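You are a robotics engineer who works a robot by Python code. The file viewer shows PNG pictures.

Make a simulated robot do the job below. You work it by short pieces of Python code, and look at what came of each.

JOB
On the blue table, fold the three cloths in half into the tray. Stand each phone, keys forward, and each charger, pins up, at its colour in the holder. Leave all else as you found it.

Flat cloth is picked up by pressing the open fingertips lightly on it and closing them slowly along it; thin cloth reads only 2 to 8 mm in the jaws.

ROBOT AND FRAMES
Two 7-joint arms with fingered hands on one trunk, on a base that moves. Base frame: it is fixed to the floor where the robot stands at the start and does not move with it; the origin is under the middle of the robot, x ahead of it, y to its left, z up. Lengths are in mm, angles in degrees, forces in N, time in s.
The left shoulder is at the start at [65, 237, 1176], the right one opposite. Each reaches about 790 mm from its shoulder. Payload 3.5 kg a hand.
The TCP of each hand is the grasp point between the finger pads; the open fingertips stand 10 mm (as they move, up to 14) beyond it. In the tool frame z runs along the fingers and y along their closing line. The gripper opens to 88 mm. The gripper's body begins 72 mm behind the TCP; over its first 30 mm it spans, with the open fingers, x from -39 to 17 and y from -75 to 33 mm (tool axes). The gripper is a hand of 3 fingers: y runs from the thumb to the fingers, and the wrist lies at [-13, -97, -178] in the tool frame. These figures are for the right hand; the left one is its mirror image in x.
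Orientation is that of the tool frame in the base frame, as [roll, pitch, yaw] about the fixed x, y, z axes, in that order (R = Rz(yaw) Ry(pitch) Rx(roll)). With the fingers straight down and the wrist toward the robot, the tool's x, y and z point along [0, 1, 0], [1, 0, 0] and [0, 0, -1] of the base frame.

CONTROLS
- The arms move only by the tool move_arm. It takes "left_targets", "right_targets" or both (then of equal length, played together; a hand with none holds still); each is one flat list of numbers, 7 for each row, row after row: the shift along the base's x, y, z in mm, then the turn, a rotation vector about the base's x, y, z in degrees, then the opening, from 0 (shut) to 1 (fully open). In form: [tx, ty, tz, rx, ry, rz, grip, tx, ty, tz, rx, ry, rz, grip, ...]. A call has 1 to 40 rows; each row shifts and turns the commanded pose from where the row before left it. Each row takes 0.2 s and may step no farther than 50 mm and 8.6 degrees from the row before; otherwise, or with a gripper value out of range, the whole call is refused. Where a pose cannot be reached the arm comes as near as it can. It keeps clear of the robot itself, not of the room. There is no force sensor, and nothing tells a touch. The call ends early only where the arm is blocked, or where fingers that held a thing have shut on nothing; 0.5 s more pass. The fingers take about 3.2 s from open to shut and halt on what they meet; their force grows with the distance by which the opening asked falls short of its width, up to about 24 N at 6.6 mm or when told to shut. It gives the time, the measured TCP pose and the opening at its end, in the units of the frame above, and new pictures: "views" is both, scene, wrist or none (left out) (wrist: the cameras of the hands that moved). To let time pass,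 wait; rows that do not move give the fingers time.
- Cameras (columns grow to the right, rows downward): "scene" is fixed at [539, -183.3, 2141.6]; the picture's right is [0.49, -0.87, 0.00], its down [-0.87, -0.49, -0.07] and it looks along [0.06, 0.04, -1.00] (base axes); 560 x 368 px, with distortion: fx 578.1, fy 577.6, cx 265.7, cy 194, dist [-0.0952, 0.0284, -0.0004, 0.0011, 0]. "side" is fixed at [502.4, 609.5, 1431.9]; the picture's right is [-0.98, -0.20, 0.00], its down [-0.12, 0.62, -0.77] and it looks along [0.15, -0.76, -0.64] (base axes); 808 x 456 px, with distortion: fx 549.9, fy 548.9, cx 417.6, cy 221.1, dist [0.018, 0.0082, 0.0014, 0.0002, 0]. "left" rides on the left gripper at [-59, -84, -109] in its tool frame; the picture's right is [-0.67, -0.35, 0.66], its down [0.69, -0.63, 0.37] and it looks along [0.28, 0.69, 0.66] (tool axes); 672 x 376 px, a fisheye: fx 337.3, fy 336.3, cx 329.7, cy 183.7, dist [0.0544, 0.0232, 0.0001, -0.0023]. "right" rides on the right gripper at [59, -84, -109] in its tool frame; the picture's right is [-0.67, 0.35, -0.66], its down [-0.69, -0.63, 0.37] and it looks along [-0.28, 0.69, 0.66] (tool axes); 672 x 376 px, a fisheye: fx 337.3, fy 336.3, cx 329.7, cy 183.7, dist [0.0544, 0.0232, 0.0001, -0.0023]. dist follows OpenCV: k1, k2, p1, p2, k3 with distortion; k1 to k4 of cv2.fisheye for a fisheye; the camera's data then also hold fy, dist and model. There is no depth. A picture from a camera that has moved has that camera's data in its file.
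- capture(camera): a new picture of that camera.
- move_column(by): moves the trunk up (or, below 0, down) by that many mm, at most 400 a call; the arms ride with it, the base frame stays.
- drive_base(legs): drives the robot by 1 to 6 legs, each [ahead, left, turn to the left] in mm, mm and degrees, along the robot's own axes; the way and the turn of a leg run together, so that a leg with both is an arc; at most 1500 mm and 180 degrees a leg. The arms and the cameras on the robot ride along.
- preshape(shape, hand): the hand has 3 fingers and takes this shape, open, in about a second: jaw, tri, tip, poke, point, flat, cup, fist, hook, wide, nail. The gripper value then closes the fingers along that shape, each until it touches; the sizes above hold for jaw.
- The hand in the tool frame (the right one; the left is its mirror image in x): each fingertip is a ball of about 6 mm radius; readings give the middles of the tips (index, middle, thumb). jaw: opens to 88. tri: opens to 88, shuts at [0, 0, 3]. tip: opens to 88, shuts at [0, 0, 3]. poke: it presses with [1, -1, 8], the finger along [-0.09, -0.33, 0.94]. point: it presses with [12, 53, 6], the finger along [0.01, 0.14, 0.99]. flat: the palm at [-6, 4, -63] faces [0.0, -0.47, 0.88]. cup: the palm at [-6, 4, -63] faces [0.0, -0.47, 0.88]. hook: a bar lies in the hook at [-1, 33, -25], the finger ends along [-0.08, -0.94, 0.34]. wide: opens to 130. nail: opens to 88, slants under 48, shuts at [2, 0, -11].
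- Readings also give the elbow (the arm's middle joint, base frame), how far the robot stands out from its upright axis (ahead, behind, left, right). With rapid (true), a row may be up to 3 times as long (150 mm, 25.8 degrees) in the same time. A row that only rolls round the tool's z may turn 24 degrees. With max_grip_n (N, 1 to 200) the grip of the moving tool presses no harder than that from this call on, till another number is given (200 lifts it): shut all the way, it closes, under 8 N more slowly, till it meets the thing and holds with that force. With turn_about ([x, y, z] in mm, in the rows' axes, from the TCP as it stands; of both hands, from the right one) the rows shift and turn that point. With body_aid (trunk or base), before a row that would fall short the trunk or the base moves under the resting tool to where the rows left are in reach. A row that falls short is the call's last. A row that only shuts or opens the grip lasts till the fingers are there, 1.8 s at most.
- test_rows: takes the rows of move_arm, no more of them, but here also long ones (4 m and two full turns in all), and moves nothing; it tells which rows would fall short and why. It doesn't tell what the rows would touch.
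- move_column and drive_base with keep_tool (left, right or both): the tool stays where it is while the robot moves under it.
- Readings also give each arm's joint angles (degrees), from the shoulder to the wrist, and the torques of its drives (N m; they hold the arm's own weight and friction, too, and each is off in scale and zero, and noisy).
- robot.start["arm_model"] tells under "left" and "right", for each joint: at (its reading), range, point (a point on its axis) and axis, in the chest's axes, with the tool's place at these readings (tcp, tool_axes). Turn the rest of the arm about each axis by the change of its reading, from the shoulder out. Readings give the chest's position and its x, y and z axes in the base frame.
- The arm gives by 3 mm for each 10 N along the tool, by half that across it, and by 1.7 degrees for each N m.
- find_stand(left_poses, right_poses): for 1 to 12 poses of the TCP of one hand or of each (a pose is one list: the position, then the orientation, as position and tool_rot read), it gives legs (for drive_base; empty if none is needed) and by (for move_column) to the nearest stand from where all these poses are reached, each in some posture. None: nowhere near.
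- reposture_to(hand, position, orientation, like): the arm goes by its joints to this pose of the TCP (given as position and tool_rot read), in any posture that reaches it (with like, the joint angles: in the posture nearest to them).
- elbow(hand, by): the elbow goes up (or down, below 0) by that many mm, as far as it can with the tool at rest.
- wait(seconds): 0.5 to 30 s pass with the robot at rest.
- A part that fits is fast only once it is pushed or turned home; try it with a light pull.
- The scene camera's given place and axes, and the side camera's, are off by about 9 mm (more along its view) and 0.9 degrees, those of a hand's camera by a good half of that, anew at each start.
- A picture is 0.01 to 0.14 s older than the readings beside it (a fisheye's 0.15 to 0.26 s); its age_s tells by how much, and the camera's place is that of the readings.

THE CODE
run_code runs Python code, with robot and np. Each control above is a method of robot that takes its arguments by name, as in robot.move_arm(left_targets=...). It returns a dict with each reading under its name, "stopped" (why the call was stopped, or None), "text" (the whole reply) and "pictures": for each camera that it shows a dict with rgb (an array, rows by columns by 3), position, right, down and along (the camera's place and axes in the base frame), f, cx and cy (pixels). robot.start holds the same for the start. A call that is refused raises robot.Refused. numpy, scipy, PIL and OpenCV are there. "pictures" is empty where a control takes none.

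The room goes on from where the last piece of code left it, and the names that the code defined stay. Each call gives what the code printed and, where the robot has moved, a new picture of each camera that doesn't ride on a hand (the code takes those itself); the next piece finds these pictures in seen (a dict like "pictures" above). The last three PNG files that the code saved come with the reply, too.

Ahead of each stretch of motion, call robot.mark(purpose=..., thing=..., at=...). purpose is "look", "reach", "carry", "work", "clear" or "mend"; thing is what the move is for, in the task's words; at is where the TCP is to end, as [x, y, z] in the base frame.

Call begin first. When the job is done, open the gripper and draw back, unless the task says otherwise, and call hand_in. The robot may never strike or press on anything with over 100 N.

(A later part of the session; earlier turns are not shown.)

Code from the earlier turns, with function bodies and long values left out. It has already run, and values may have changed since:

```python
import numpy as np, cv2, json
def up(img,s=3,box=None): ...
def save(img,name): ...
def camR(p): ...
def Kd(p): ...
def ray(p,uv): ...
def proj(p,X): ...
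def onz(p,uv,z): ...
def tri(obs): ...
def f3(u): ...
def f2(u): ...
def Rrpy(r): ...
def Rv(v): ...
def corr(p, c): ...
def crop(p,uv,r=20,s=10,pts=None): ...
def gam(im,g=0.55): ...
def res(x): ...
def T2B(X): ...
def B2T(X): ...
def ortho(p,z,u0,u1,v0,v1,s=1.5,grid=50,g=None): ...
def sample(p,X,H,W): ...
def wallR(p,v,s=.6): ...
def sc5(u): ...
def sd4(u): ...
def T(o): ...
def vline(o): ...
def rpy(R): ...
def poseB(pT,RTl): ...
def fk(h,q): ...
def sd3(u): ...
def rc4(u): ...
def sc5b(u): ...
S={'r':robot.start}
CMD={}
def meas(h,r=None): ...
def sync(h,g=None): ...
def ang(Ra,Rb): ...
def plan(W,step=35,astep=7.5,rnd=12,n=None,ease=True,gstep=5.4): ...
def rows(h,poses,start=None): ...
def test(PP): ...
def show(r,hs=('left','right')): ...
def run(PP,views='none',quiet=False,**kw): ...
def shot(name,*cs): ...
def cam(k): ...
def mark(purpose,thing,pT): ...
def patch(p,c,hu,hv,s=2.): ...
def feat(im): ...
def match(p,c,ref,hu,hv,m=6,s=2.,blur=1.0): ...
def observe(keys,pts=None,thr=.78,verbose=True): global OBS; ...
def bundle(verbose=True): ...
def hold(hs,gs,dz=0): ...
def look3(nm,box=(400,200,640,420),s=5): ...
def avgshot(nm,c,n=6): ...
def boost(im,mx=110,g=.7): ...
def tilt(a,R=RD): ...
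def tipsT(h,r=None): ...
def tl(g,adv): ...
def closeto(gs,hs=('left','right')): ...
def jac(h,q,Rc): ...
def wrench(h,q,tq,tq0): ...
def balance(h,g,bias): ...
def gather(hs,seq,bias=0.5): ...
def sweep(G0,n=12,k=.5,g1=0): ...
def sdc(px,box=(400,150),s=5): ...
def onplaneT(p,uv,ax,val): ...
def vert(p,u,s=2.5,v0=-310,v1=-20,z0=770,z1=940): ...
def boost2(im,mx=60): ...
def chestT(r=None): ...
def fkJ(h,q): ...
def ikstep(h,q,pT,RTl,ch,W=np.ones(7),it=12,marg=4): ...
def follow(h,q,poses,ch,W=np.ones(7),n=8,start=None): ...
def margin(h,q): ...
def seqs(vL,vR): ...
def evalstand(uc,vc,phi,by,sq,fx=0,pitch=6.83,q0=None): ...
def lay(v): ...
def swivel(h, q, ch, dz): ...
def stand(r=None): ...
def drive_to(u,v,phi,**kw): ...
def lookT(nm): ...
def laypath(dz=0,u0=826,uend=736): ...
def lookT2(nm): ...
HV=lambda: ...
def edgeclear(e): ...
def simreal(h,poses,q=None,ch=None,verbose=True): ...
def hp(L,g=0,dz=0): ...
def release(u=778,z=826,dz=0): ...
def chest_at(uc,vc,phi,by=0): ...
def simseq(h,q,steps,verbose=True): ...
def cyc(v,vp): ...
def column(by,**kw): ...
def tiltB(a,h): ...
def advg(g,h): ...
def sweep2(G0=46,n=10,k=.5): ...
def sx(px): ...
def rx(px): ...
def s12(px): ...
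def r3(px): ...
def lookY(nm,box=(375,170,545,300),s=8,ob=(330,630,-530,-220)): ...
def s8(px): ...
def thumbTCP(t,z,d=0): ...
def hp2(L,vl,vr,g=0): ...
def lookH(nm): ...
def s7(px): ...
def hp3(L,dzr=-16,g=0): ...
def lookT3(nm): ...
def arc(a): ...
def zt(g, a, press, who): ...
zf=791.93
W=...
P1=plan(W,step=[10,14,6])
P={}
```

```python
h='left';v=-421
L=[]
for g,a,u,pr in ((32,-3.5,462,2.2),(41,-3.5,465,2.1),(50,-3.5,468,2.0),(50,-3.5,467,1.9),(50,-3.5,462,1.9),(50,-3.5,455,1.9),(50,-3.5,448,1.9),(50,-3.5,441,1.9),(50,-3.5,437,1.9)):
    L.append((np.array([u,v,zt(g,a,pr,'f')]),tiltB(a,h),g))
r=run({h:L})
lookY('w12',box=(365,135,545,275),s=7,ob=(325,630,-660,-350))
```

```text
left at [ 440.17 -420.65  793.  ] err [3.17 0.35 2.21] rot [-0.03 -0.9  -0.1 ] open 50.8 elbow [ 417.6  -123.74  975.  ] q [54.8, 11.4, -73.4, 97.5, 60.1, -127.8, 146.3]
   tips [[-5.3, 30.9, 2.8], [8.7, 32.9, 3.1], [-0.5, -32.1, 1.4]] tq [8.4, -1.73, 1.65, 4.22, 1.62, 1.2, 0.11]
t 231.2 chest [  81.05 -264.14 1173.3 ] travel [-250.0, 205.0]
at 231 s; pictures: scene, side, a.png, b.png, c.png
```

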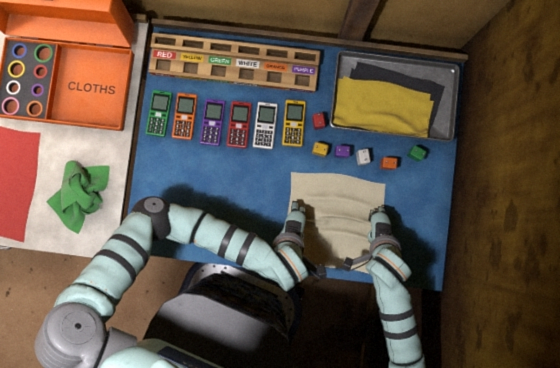

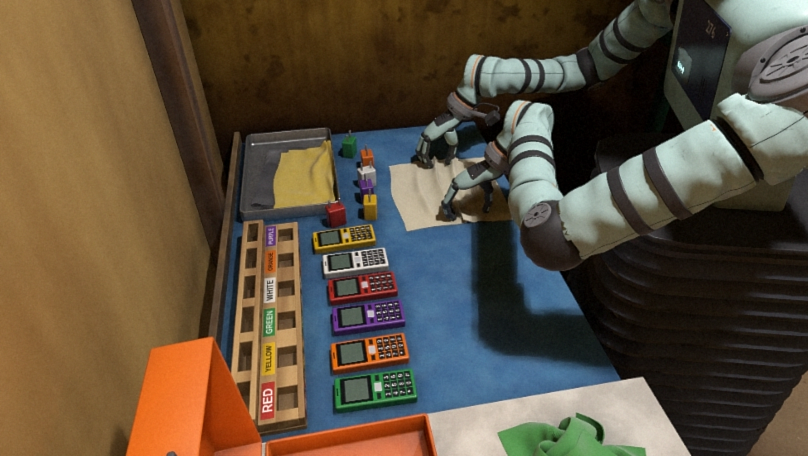

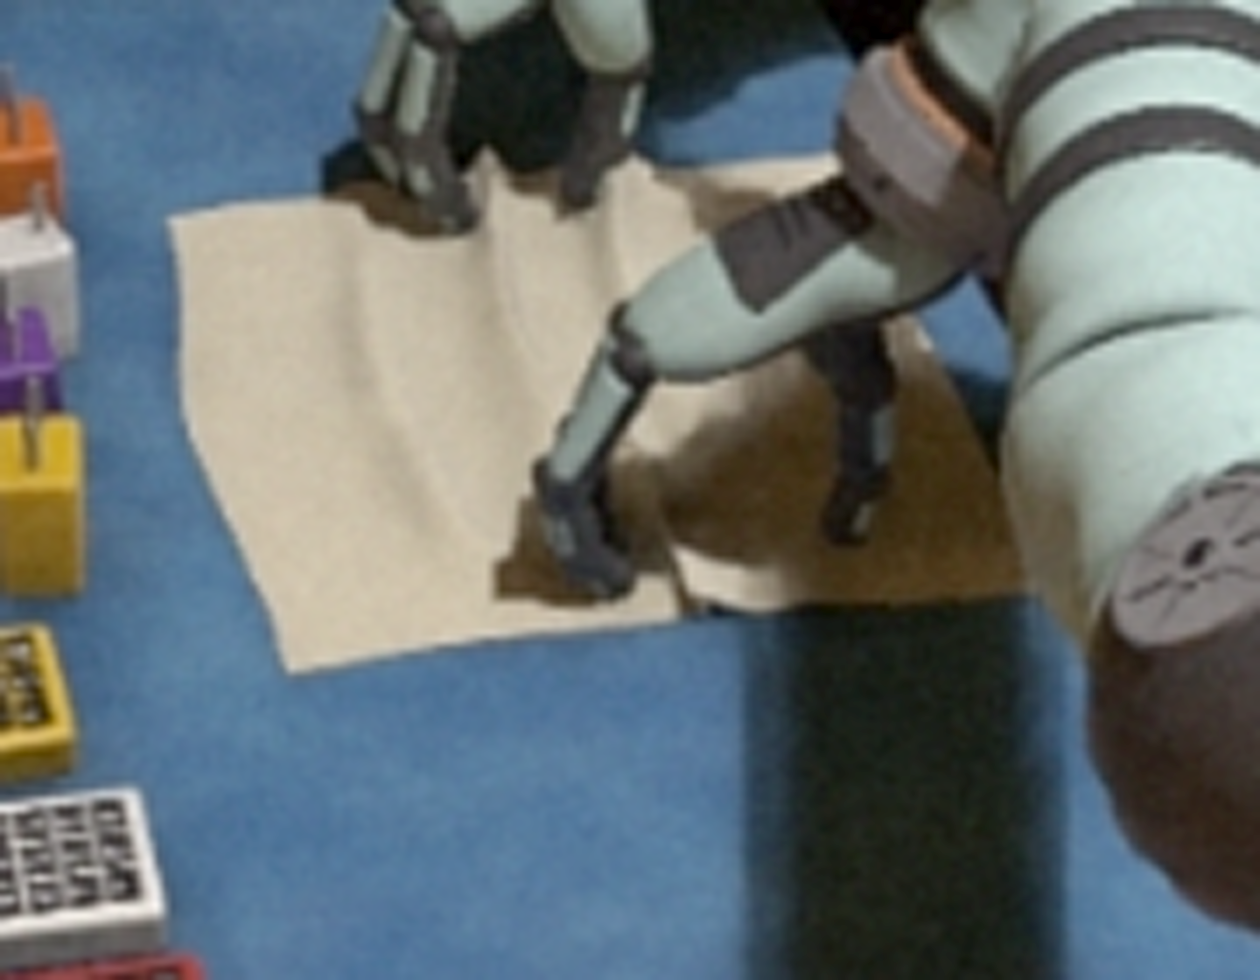

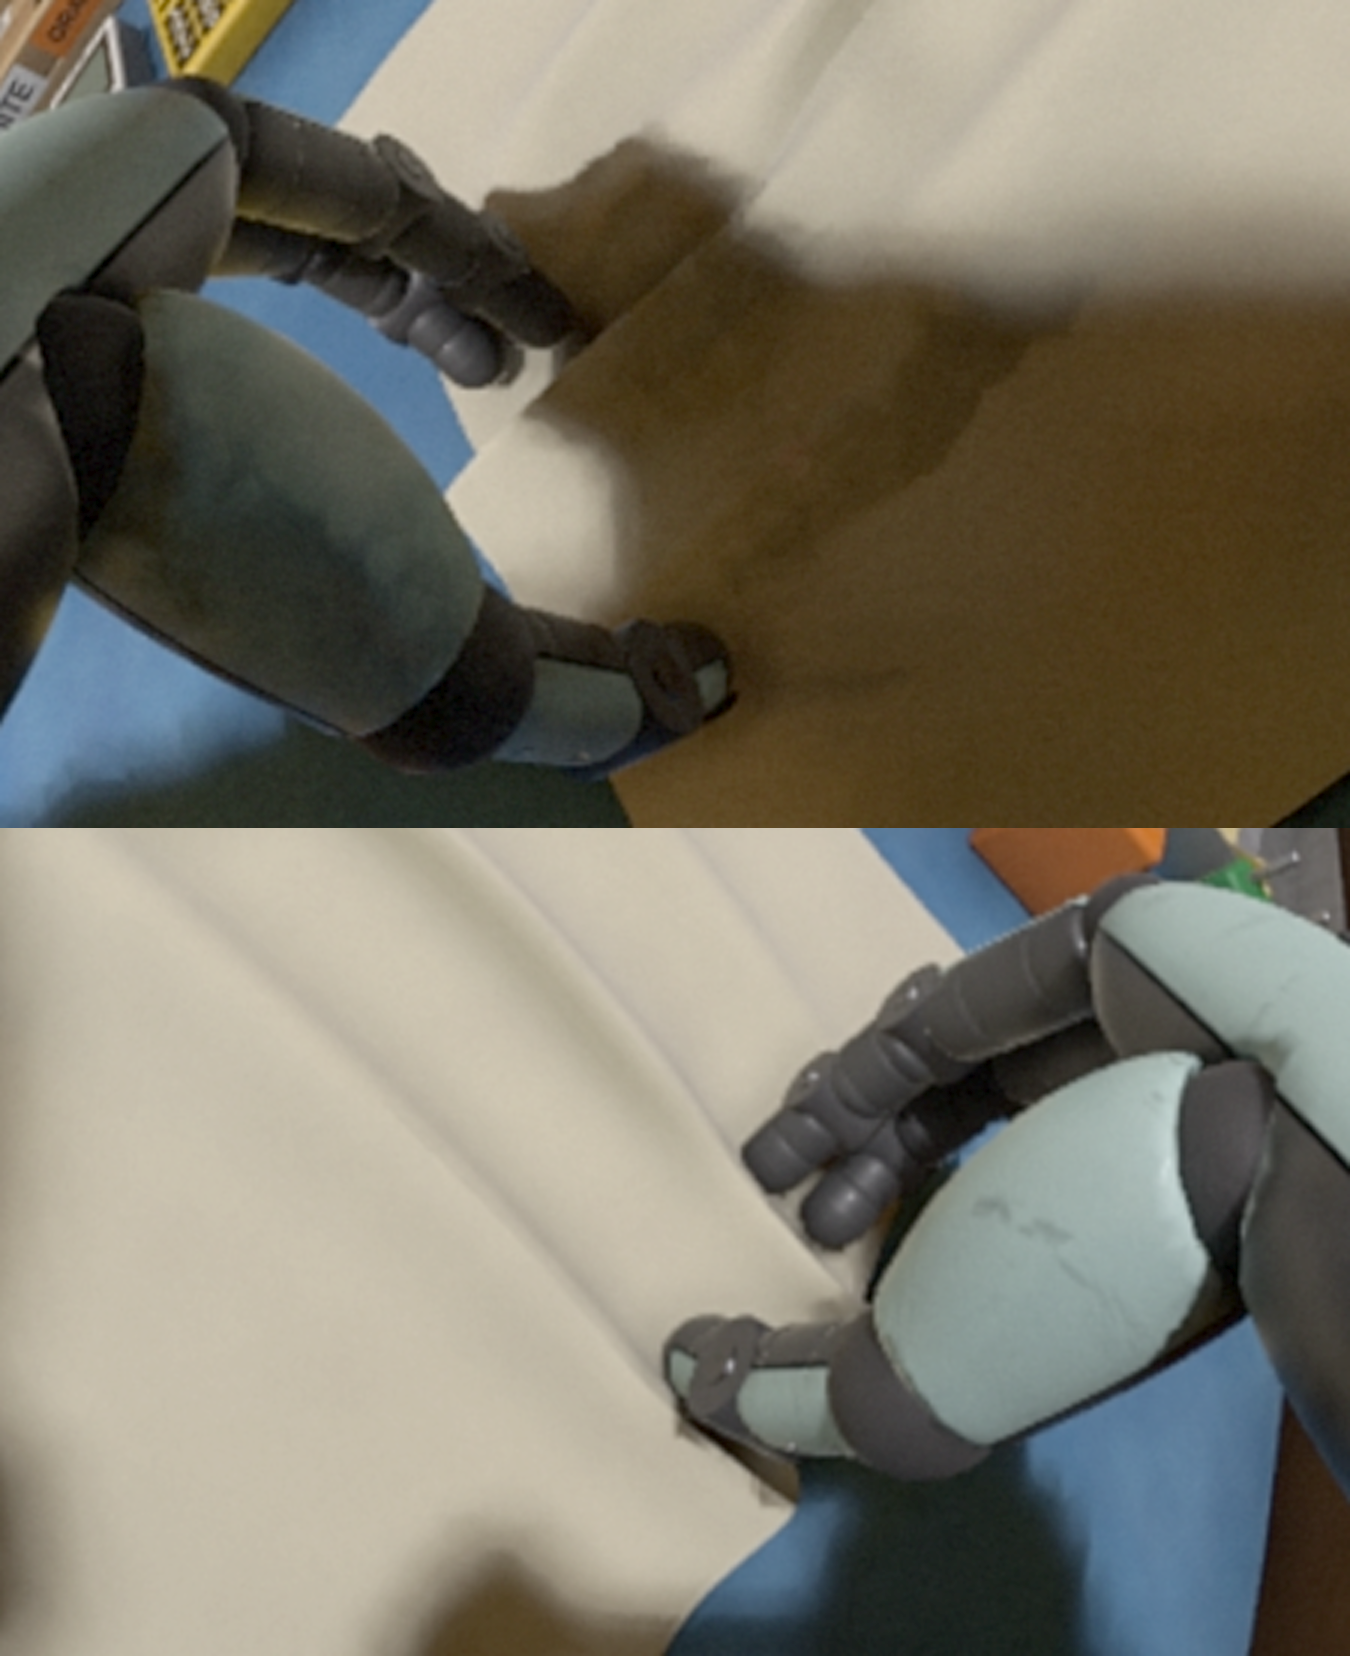

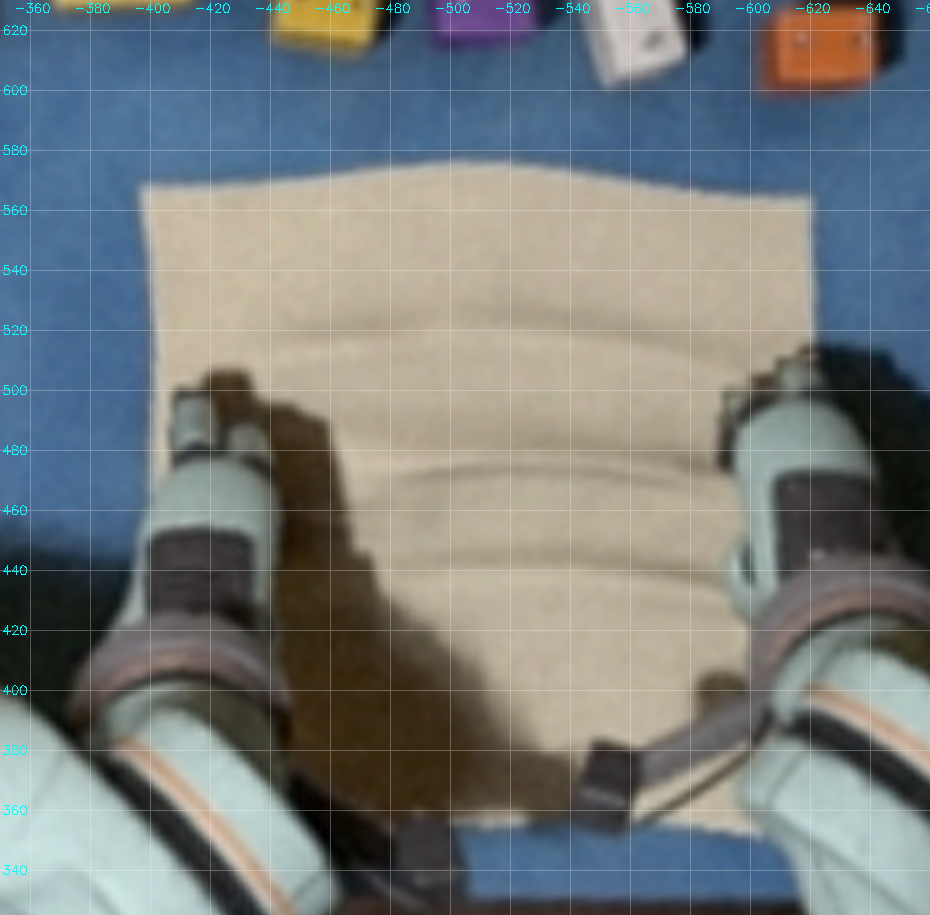

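```python
print(S['r']['right_fingertips'],meas('right')[0])
mark('reach','white cloth',(456,-509,790))
LL=[(50,-3,440,791.6),(44,-2,443.5,791.2),(38,-1,447,790.8),(32,0,450,790.4),(26,1,453,789.6),(21,2,454,789),(16,2.5,454.5,789),(11,3,455,789.3),(6,3.5,455,789.8),(0,4,455,790.3),(0,4,455,790.5),(0,4,455,790.5)]
RR=[(24,-3.5,458,789.5),(24,-3.5,458,789.5),(24,-2,458,789.3),(24,0,458,789),(24,1.5,458,788.5),(21,2,458,788.2),(16,2.5,458,788.2),(11,3,458,788.5),(6,3.5,458,789),(0,4,458,789.6),(0,4,458,790),(0,4,458,790)]
P={'left':[(np.array([u,-421,z]),tiltB(a,'left'),g) for g,a,u,z in LL],'right':[(np.array([u,-597,z]),tiltB(a,'right'),g) for g,a,u,z in RR]}
r=run(P)
lookY('w13',box=(365,135,545,275),s=7,ob=(325,630,-660,-350))
```

```text
[[5.6, 18.2, 2.9], [-9.0, 19.0, 2.8], [-0.5, -18.7, 1.3]] [ 458.37 -597.14  791.3 ]
left at [ 456.54 -420.89  790.3 ] err [ 1.54  0.11 -0.2 ] rot [-0.1 -0.1  0.1] open 5.0 elbow [ 417.21 -124.66  976.  ] q [55.1, 11.3, -76.2, 96.2, 53.6, -127.3, 147.4]
   tips [[-7.0, 8.0, 3.0], [9.6, 6.0, 1.9], [-0.8, -0.5, -0.8]] tq [12.78, 1.46, 4.17, 4.05, -0.33, -0.2, 0.09]
right at [ 457.86 -597.58  790.  ] err [-0.14 -0.58  0.  ] rot [ 0.1 -0.1  0.3] open 3.2 elbow [  72.27 -684.95  927.  ] q [14.7, 36.6, -23.3, 112.7, 42.8, -74.6, 44.5]
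   tips [[4.9, 5.5, 2.8], [-9.4, 3.3, 2.3], [0.2, -3.6, 0.5]] tq [5.9, 4.5, 3.33, 3.28, -0.02, -0.12, 0.07]
t 234.2 chest [  81.13 -264.71 1173.3 ] travel [-250.0, 205.0]
at 234 s; pictures: scene, side, a.png, b.png, c.png
```

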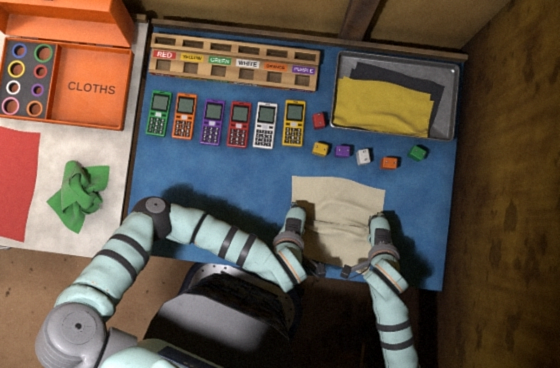

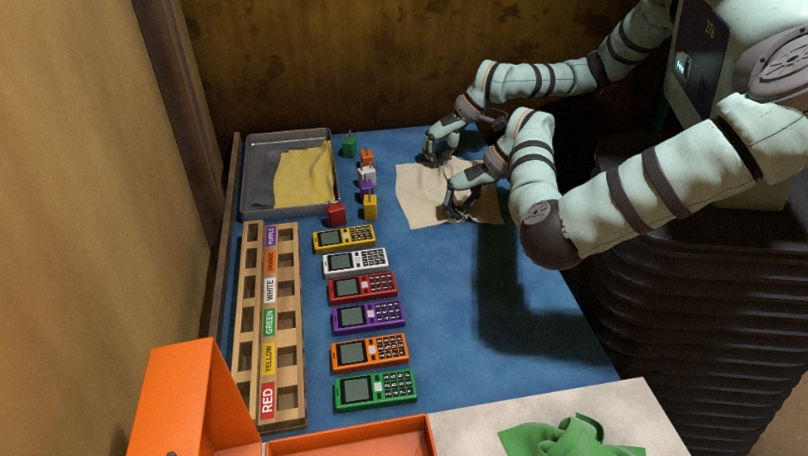

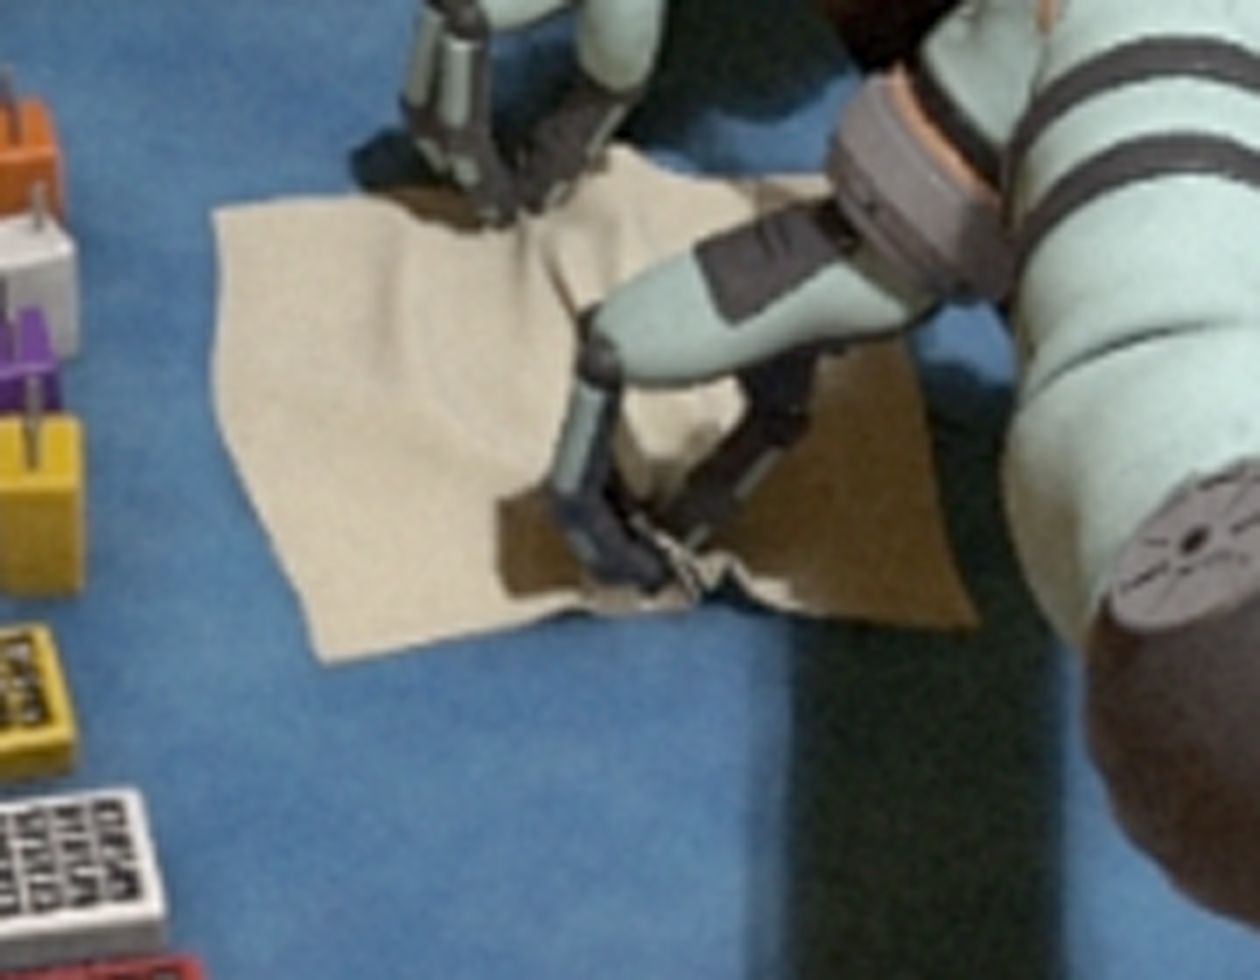

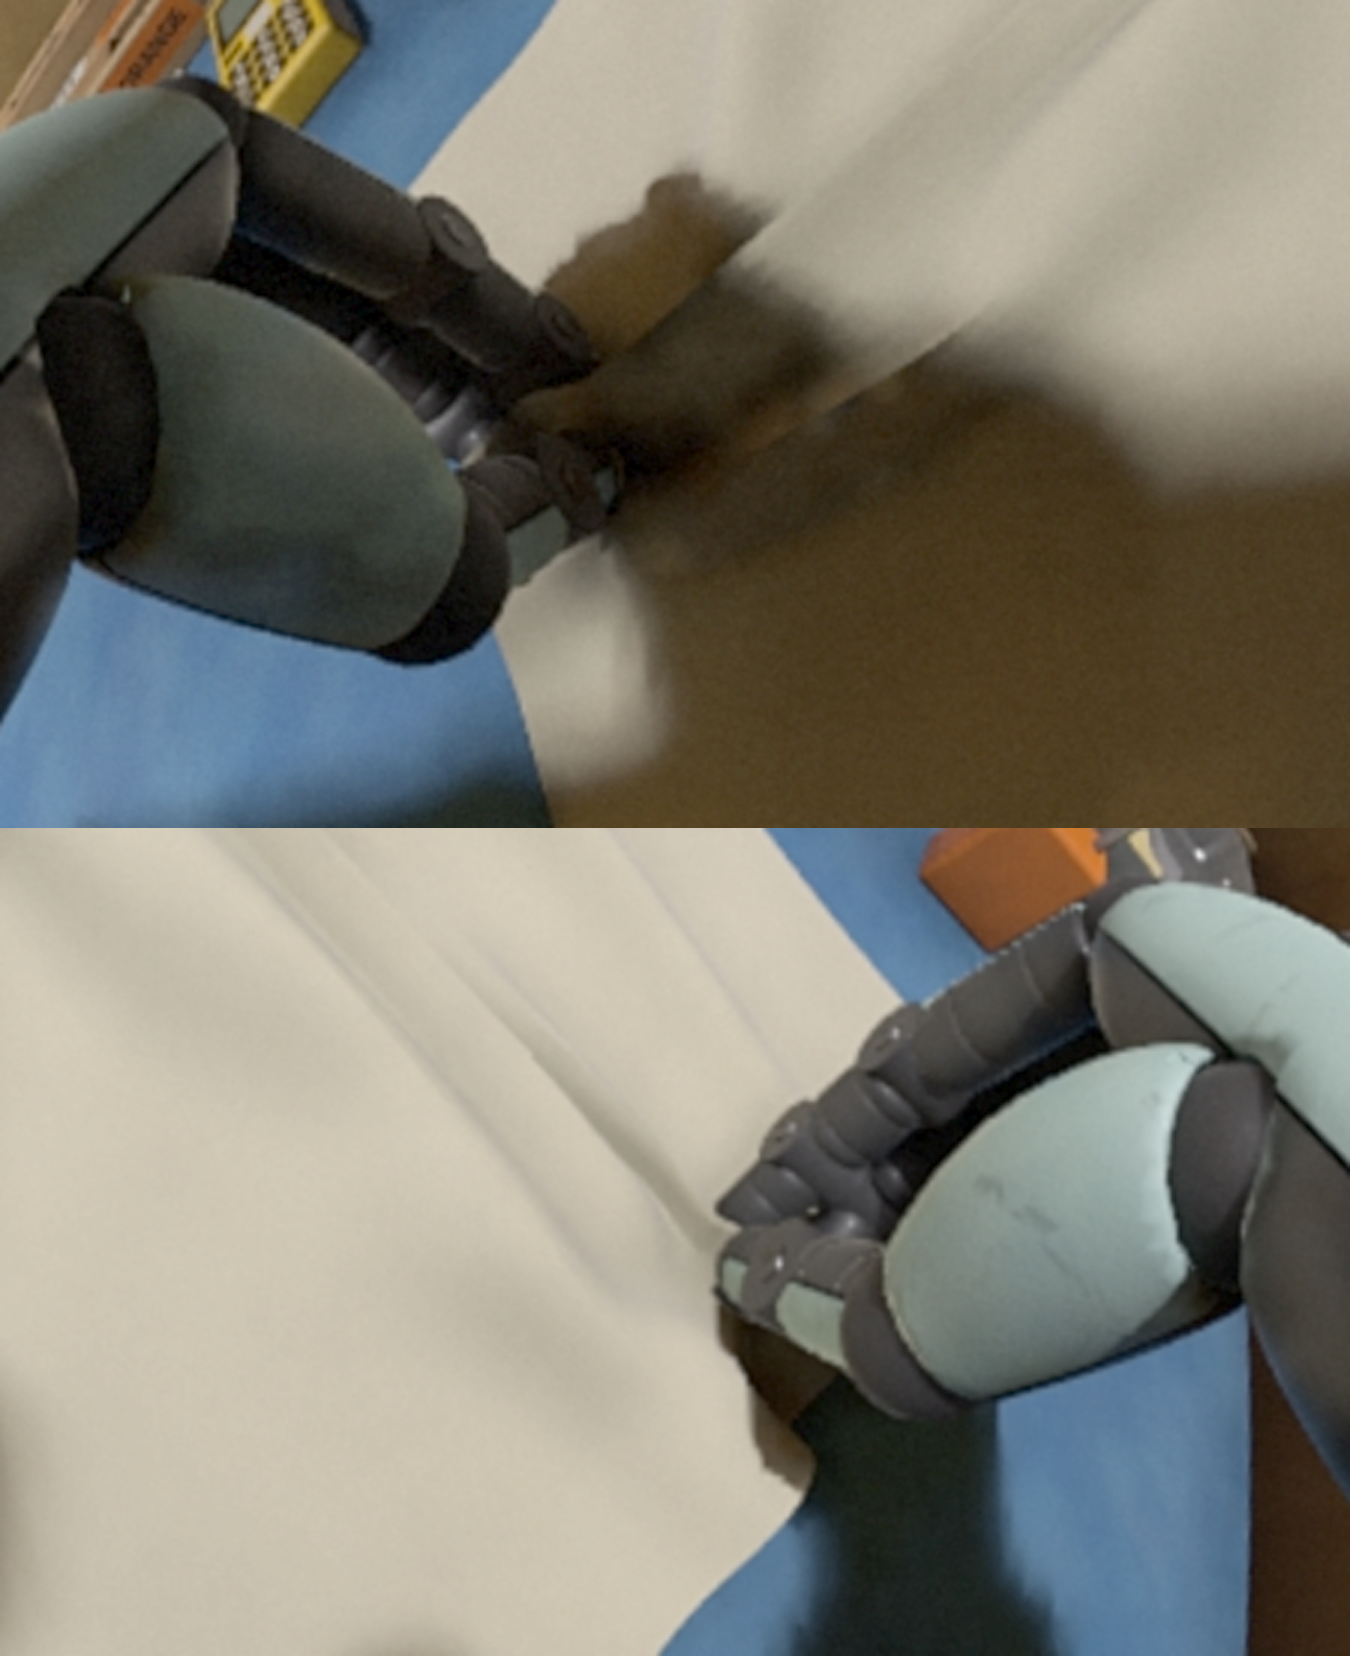

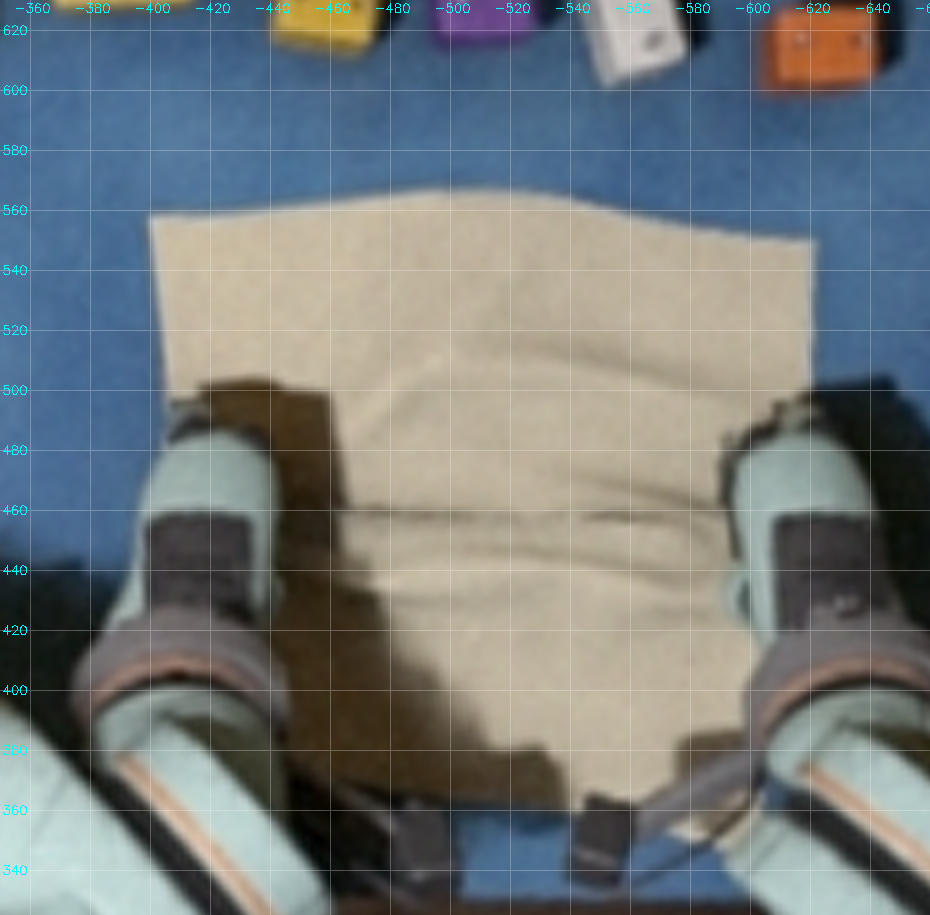

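```python
mark('carry','white cloth',(505,-509,950))
P=plan({'left':[((457,-421,815),tiltB(5,'left'),0),((470,-421,860),tilt(9),0)],'right':[((459,-597,815),tiltB(5,'right'),0),((470,-597,860),tilt(9),0)]},step=[10,18])
r=run(P)
lookH('w14')
```

```text
left at [ 471.43 -421.04  859.7 ] err [ 1.43 -0.04 -0.3 ] rot [-0.2 -0.2 -0.2] open 4.0 elbow [ 418.97 -130.82  979.  ] q [55.5, 10.3, -68.1, 102.9, 61.3, -146.5, 153.4]
   tips [[-7.0, 8.0, 3.0], [7.6, 5.3, 1.5], [-0.8, -0.5, -0.8]] tq [12.61, 0.28, 3.88, 3.94, -0.5, -0.58, 0.08]
right at [ 470.37 -597.72  859.3 ] err [ 0.37 -0.72 -0.7 ] rot [ 0.2  0.3 -0.1] open 0.0 elbow [  85.94 -701.51  942.  ] q [18.0, 39.6, -19.4, 120.2, 49.3, -80.7, 47.2]
   tips [[6.0, 3.9, 3.2], [-7.6, 2.8, 1.8], [1.0, -3.0, 0.5]] tq [7.3, 4.48, 4.27, 3.44, -0.26, 0.04, 0.07]
t 236.2 chest [  81.64 -265.04 1173.1 ] travel [-250.0, 205.0]
at 236 s; pictures: scene, side, a.png, b.png
```

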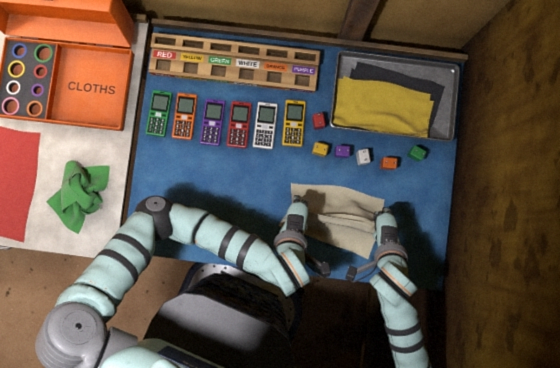

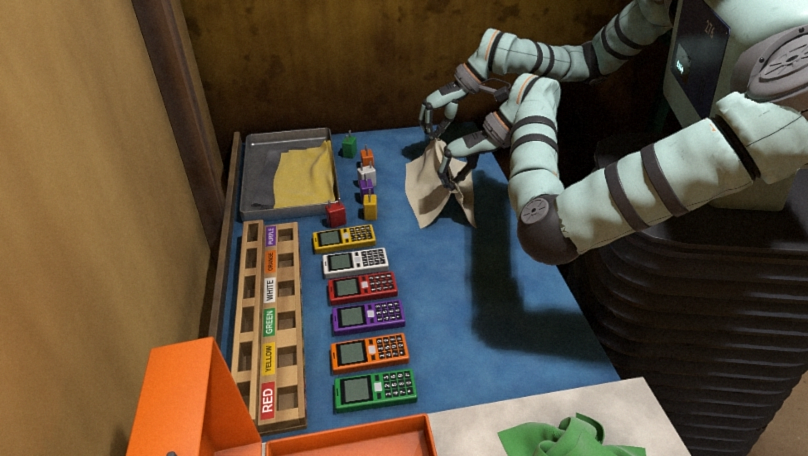

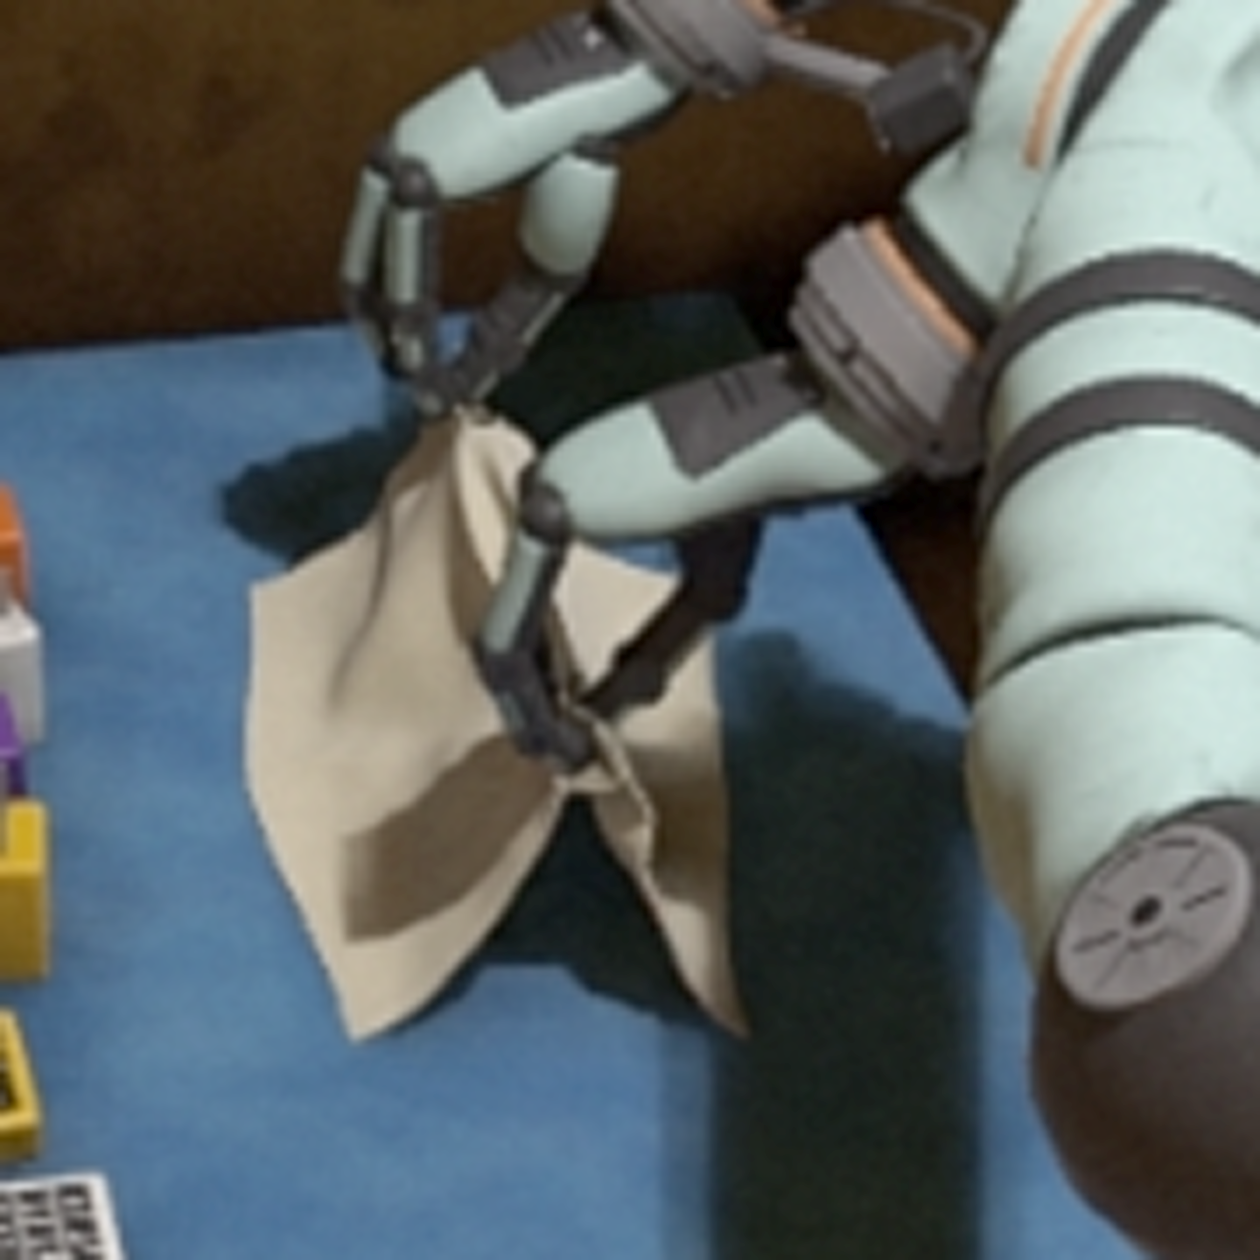

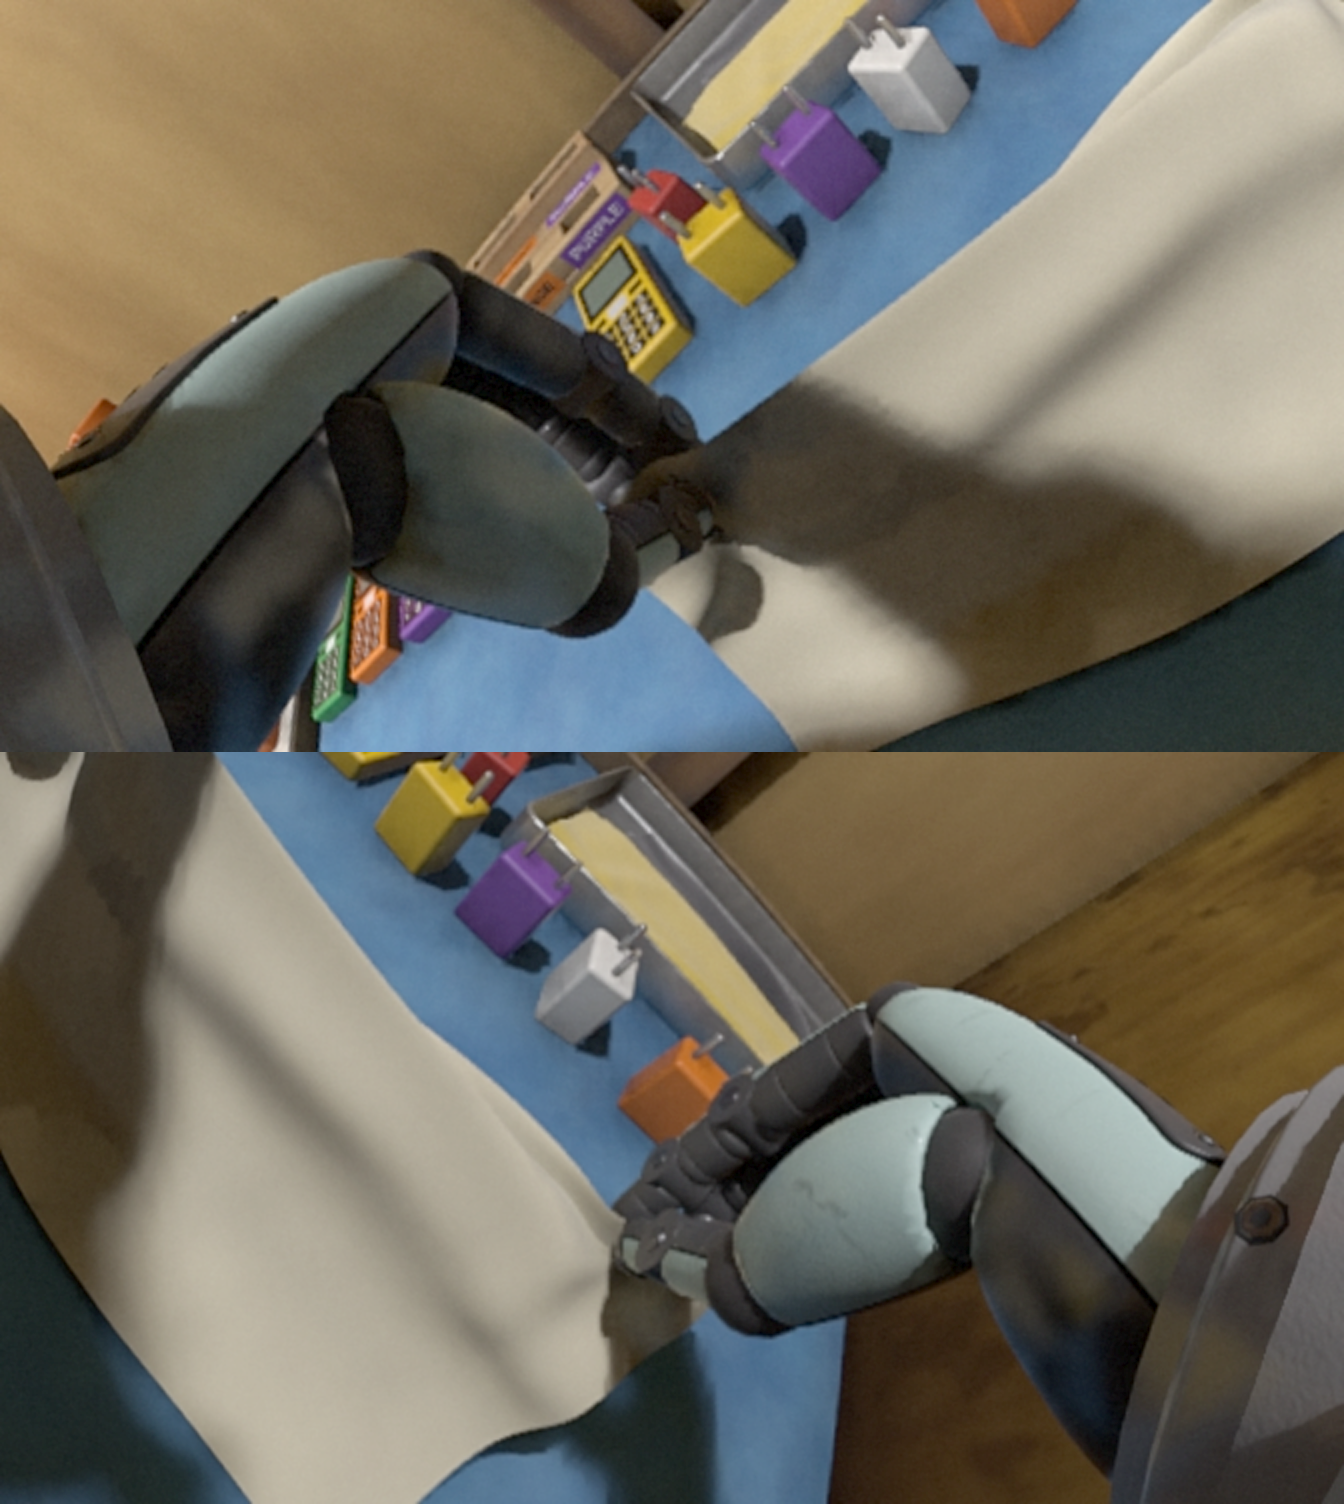

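```python
P=plan({'left':[((505,-423,950),tilt(17),0)],'right':[((505,-597,950),tilt(17),0)]},step=18)
test(P)
r=run(P)
lookH('w15')
```

```text
TEST 7 rows: ['every row is in reach']
left at [ 507.08 -423.16  949.6 ] err [ 2.08 -0.16 -0.4 ] rot [ 0.   0.  -0.2] open 4.0 elbow [ 407.62 -149.92  976.  ] q [54.4, 5.5, -54.3, 106.4, 58.6, -161.2, 145.7]
   tips [[-7.0, 8.0, 3.0], [7.6, 5.3, 1.5], [-0.8, -0.5, -0.8]] tq [13.58, 0.59, 3.33, 4.39, -0.63, -0.54, 0.16]
right at [ 505.35 -598.58  949.4 ] err [ 0.35 -1.58 -0.6 ] rot [0.1 0.1 0. ] open 0.0 elbow [ 126.47 -710.87  959.  ] q [26.3, 39.8, -14.6, 123.6, 54.0, -86.6, 50.5]
   tips [[6.0, 3.9, 3.2], [-7.6, 2.8, 1.8], [1.0, -3.0, 0.5]] tq [8.08, 5.01, 4.18, 3.65, -0.31, 0.35, 0.0]
t 238.1 chest [  82.05 -265.1  1173.  ] travel [-250.0, 205.0]
at 238 s; pictures: scene, side, a.png, b.png
```

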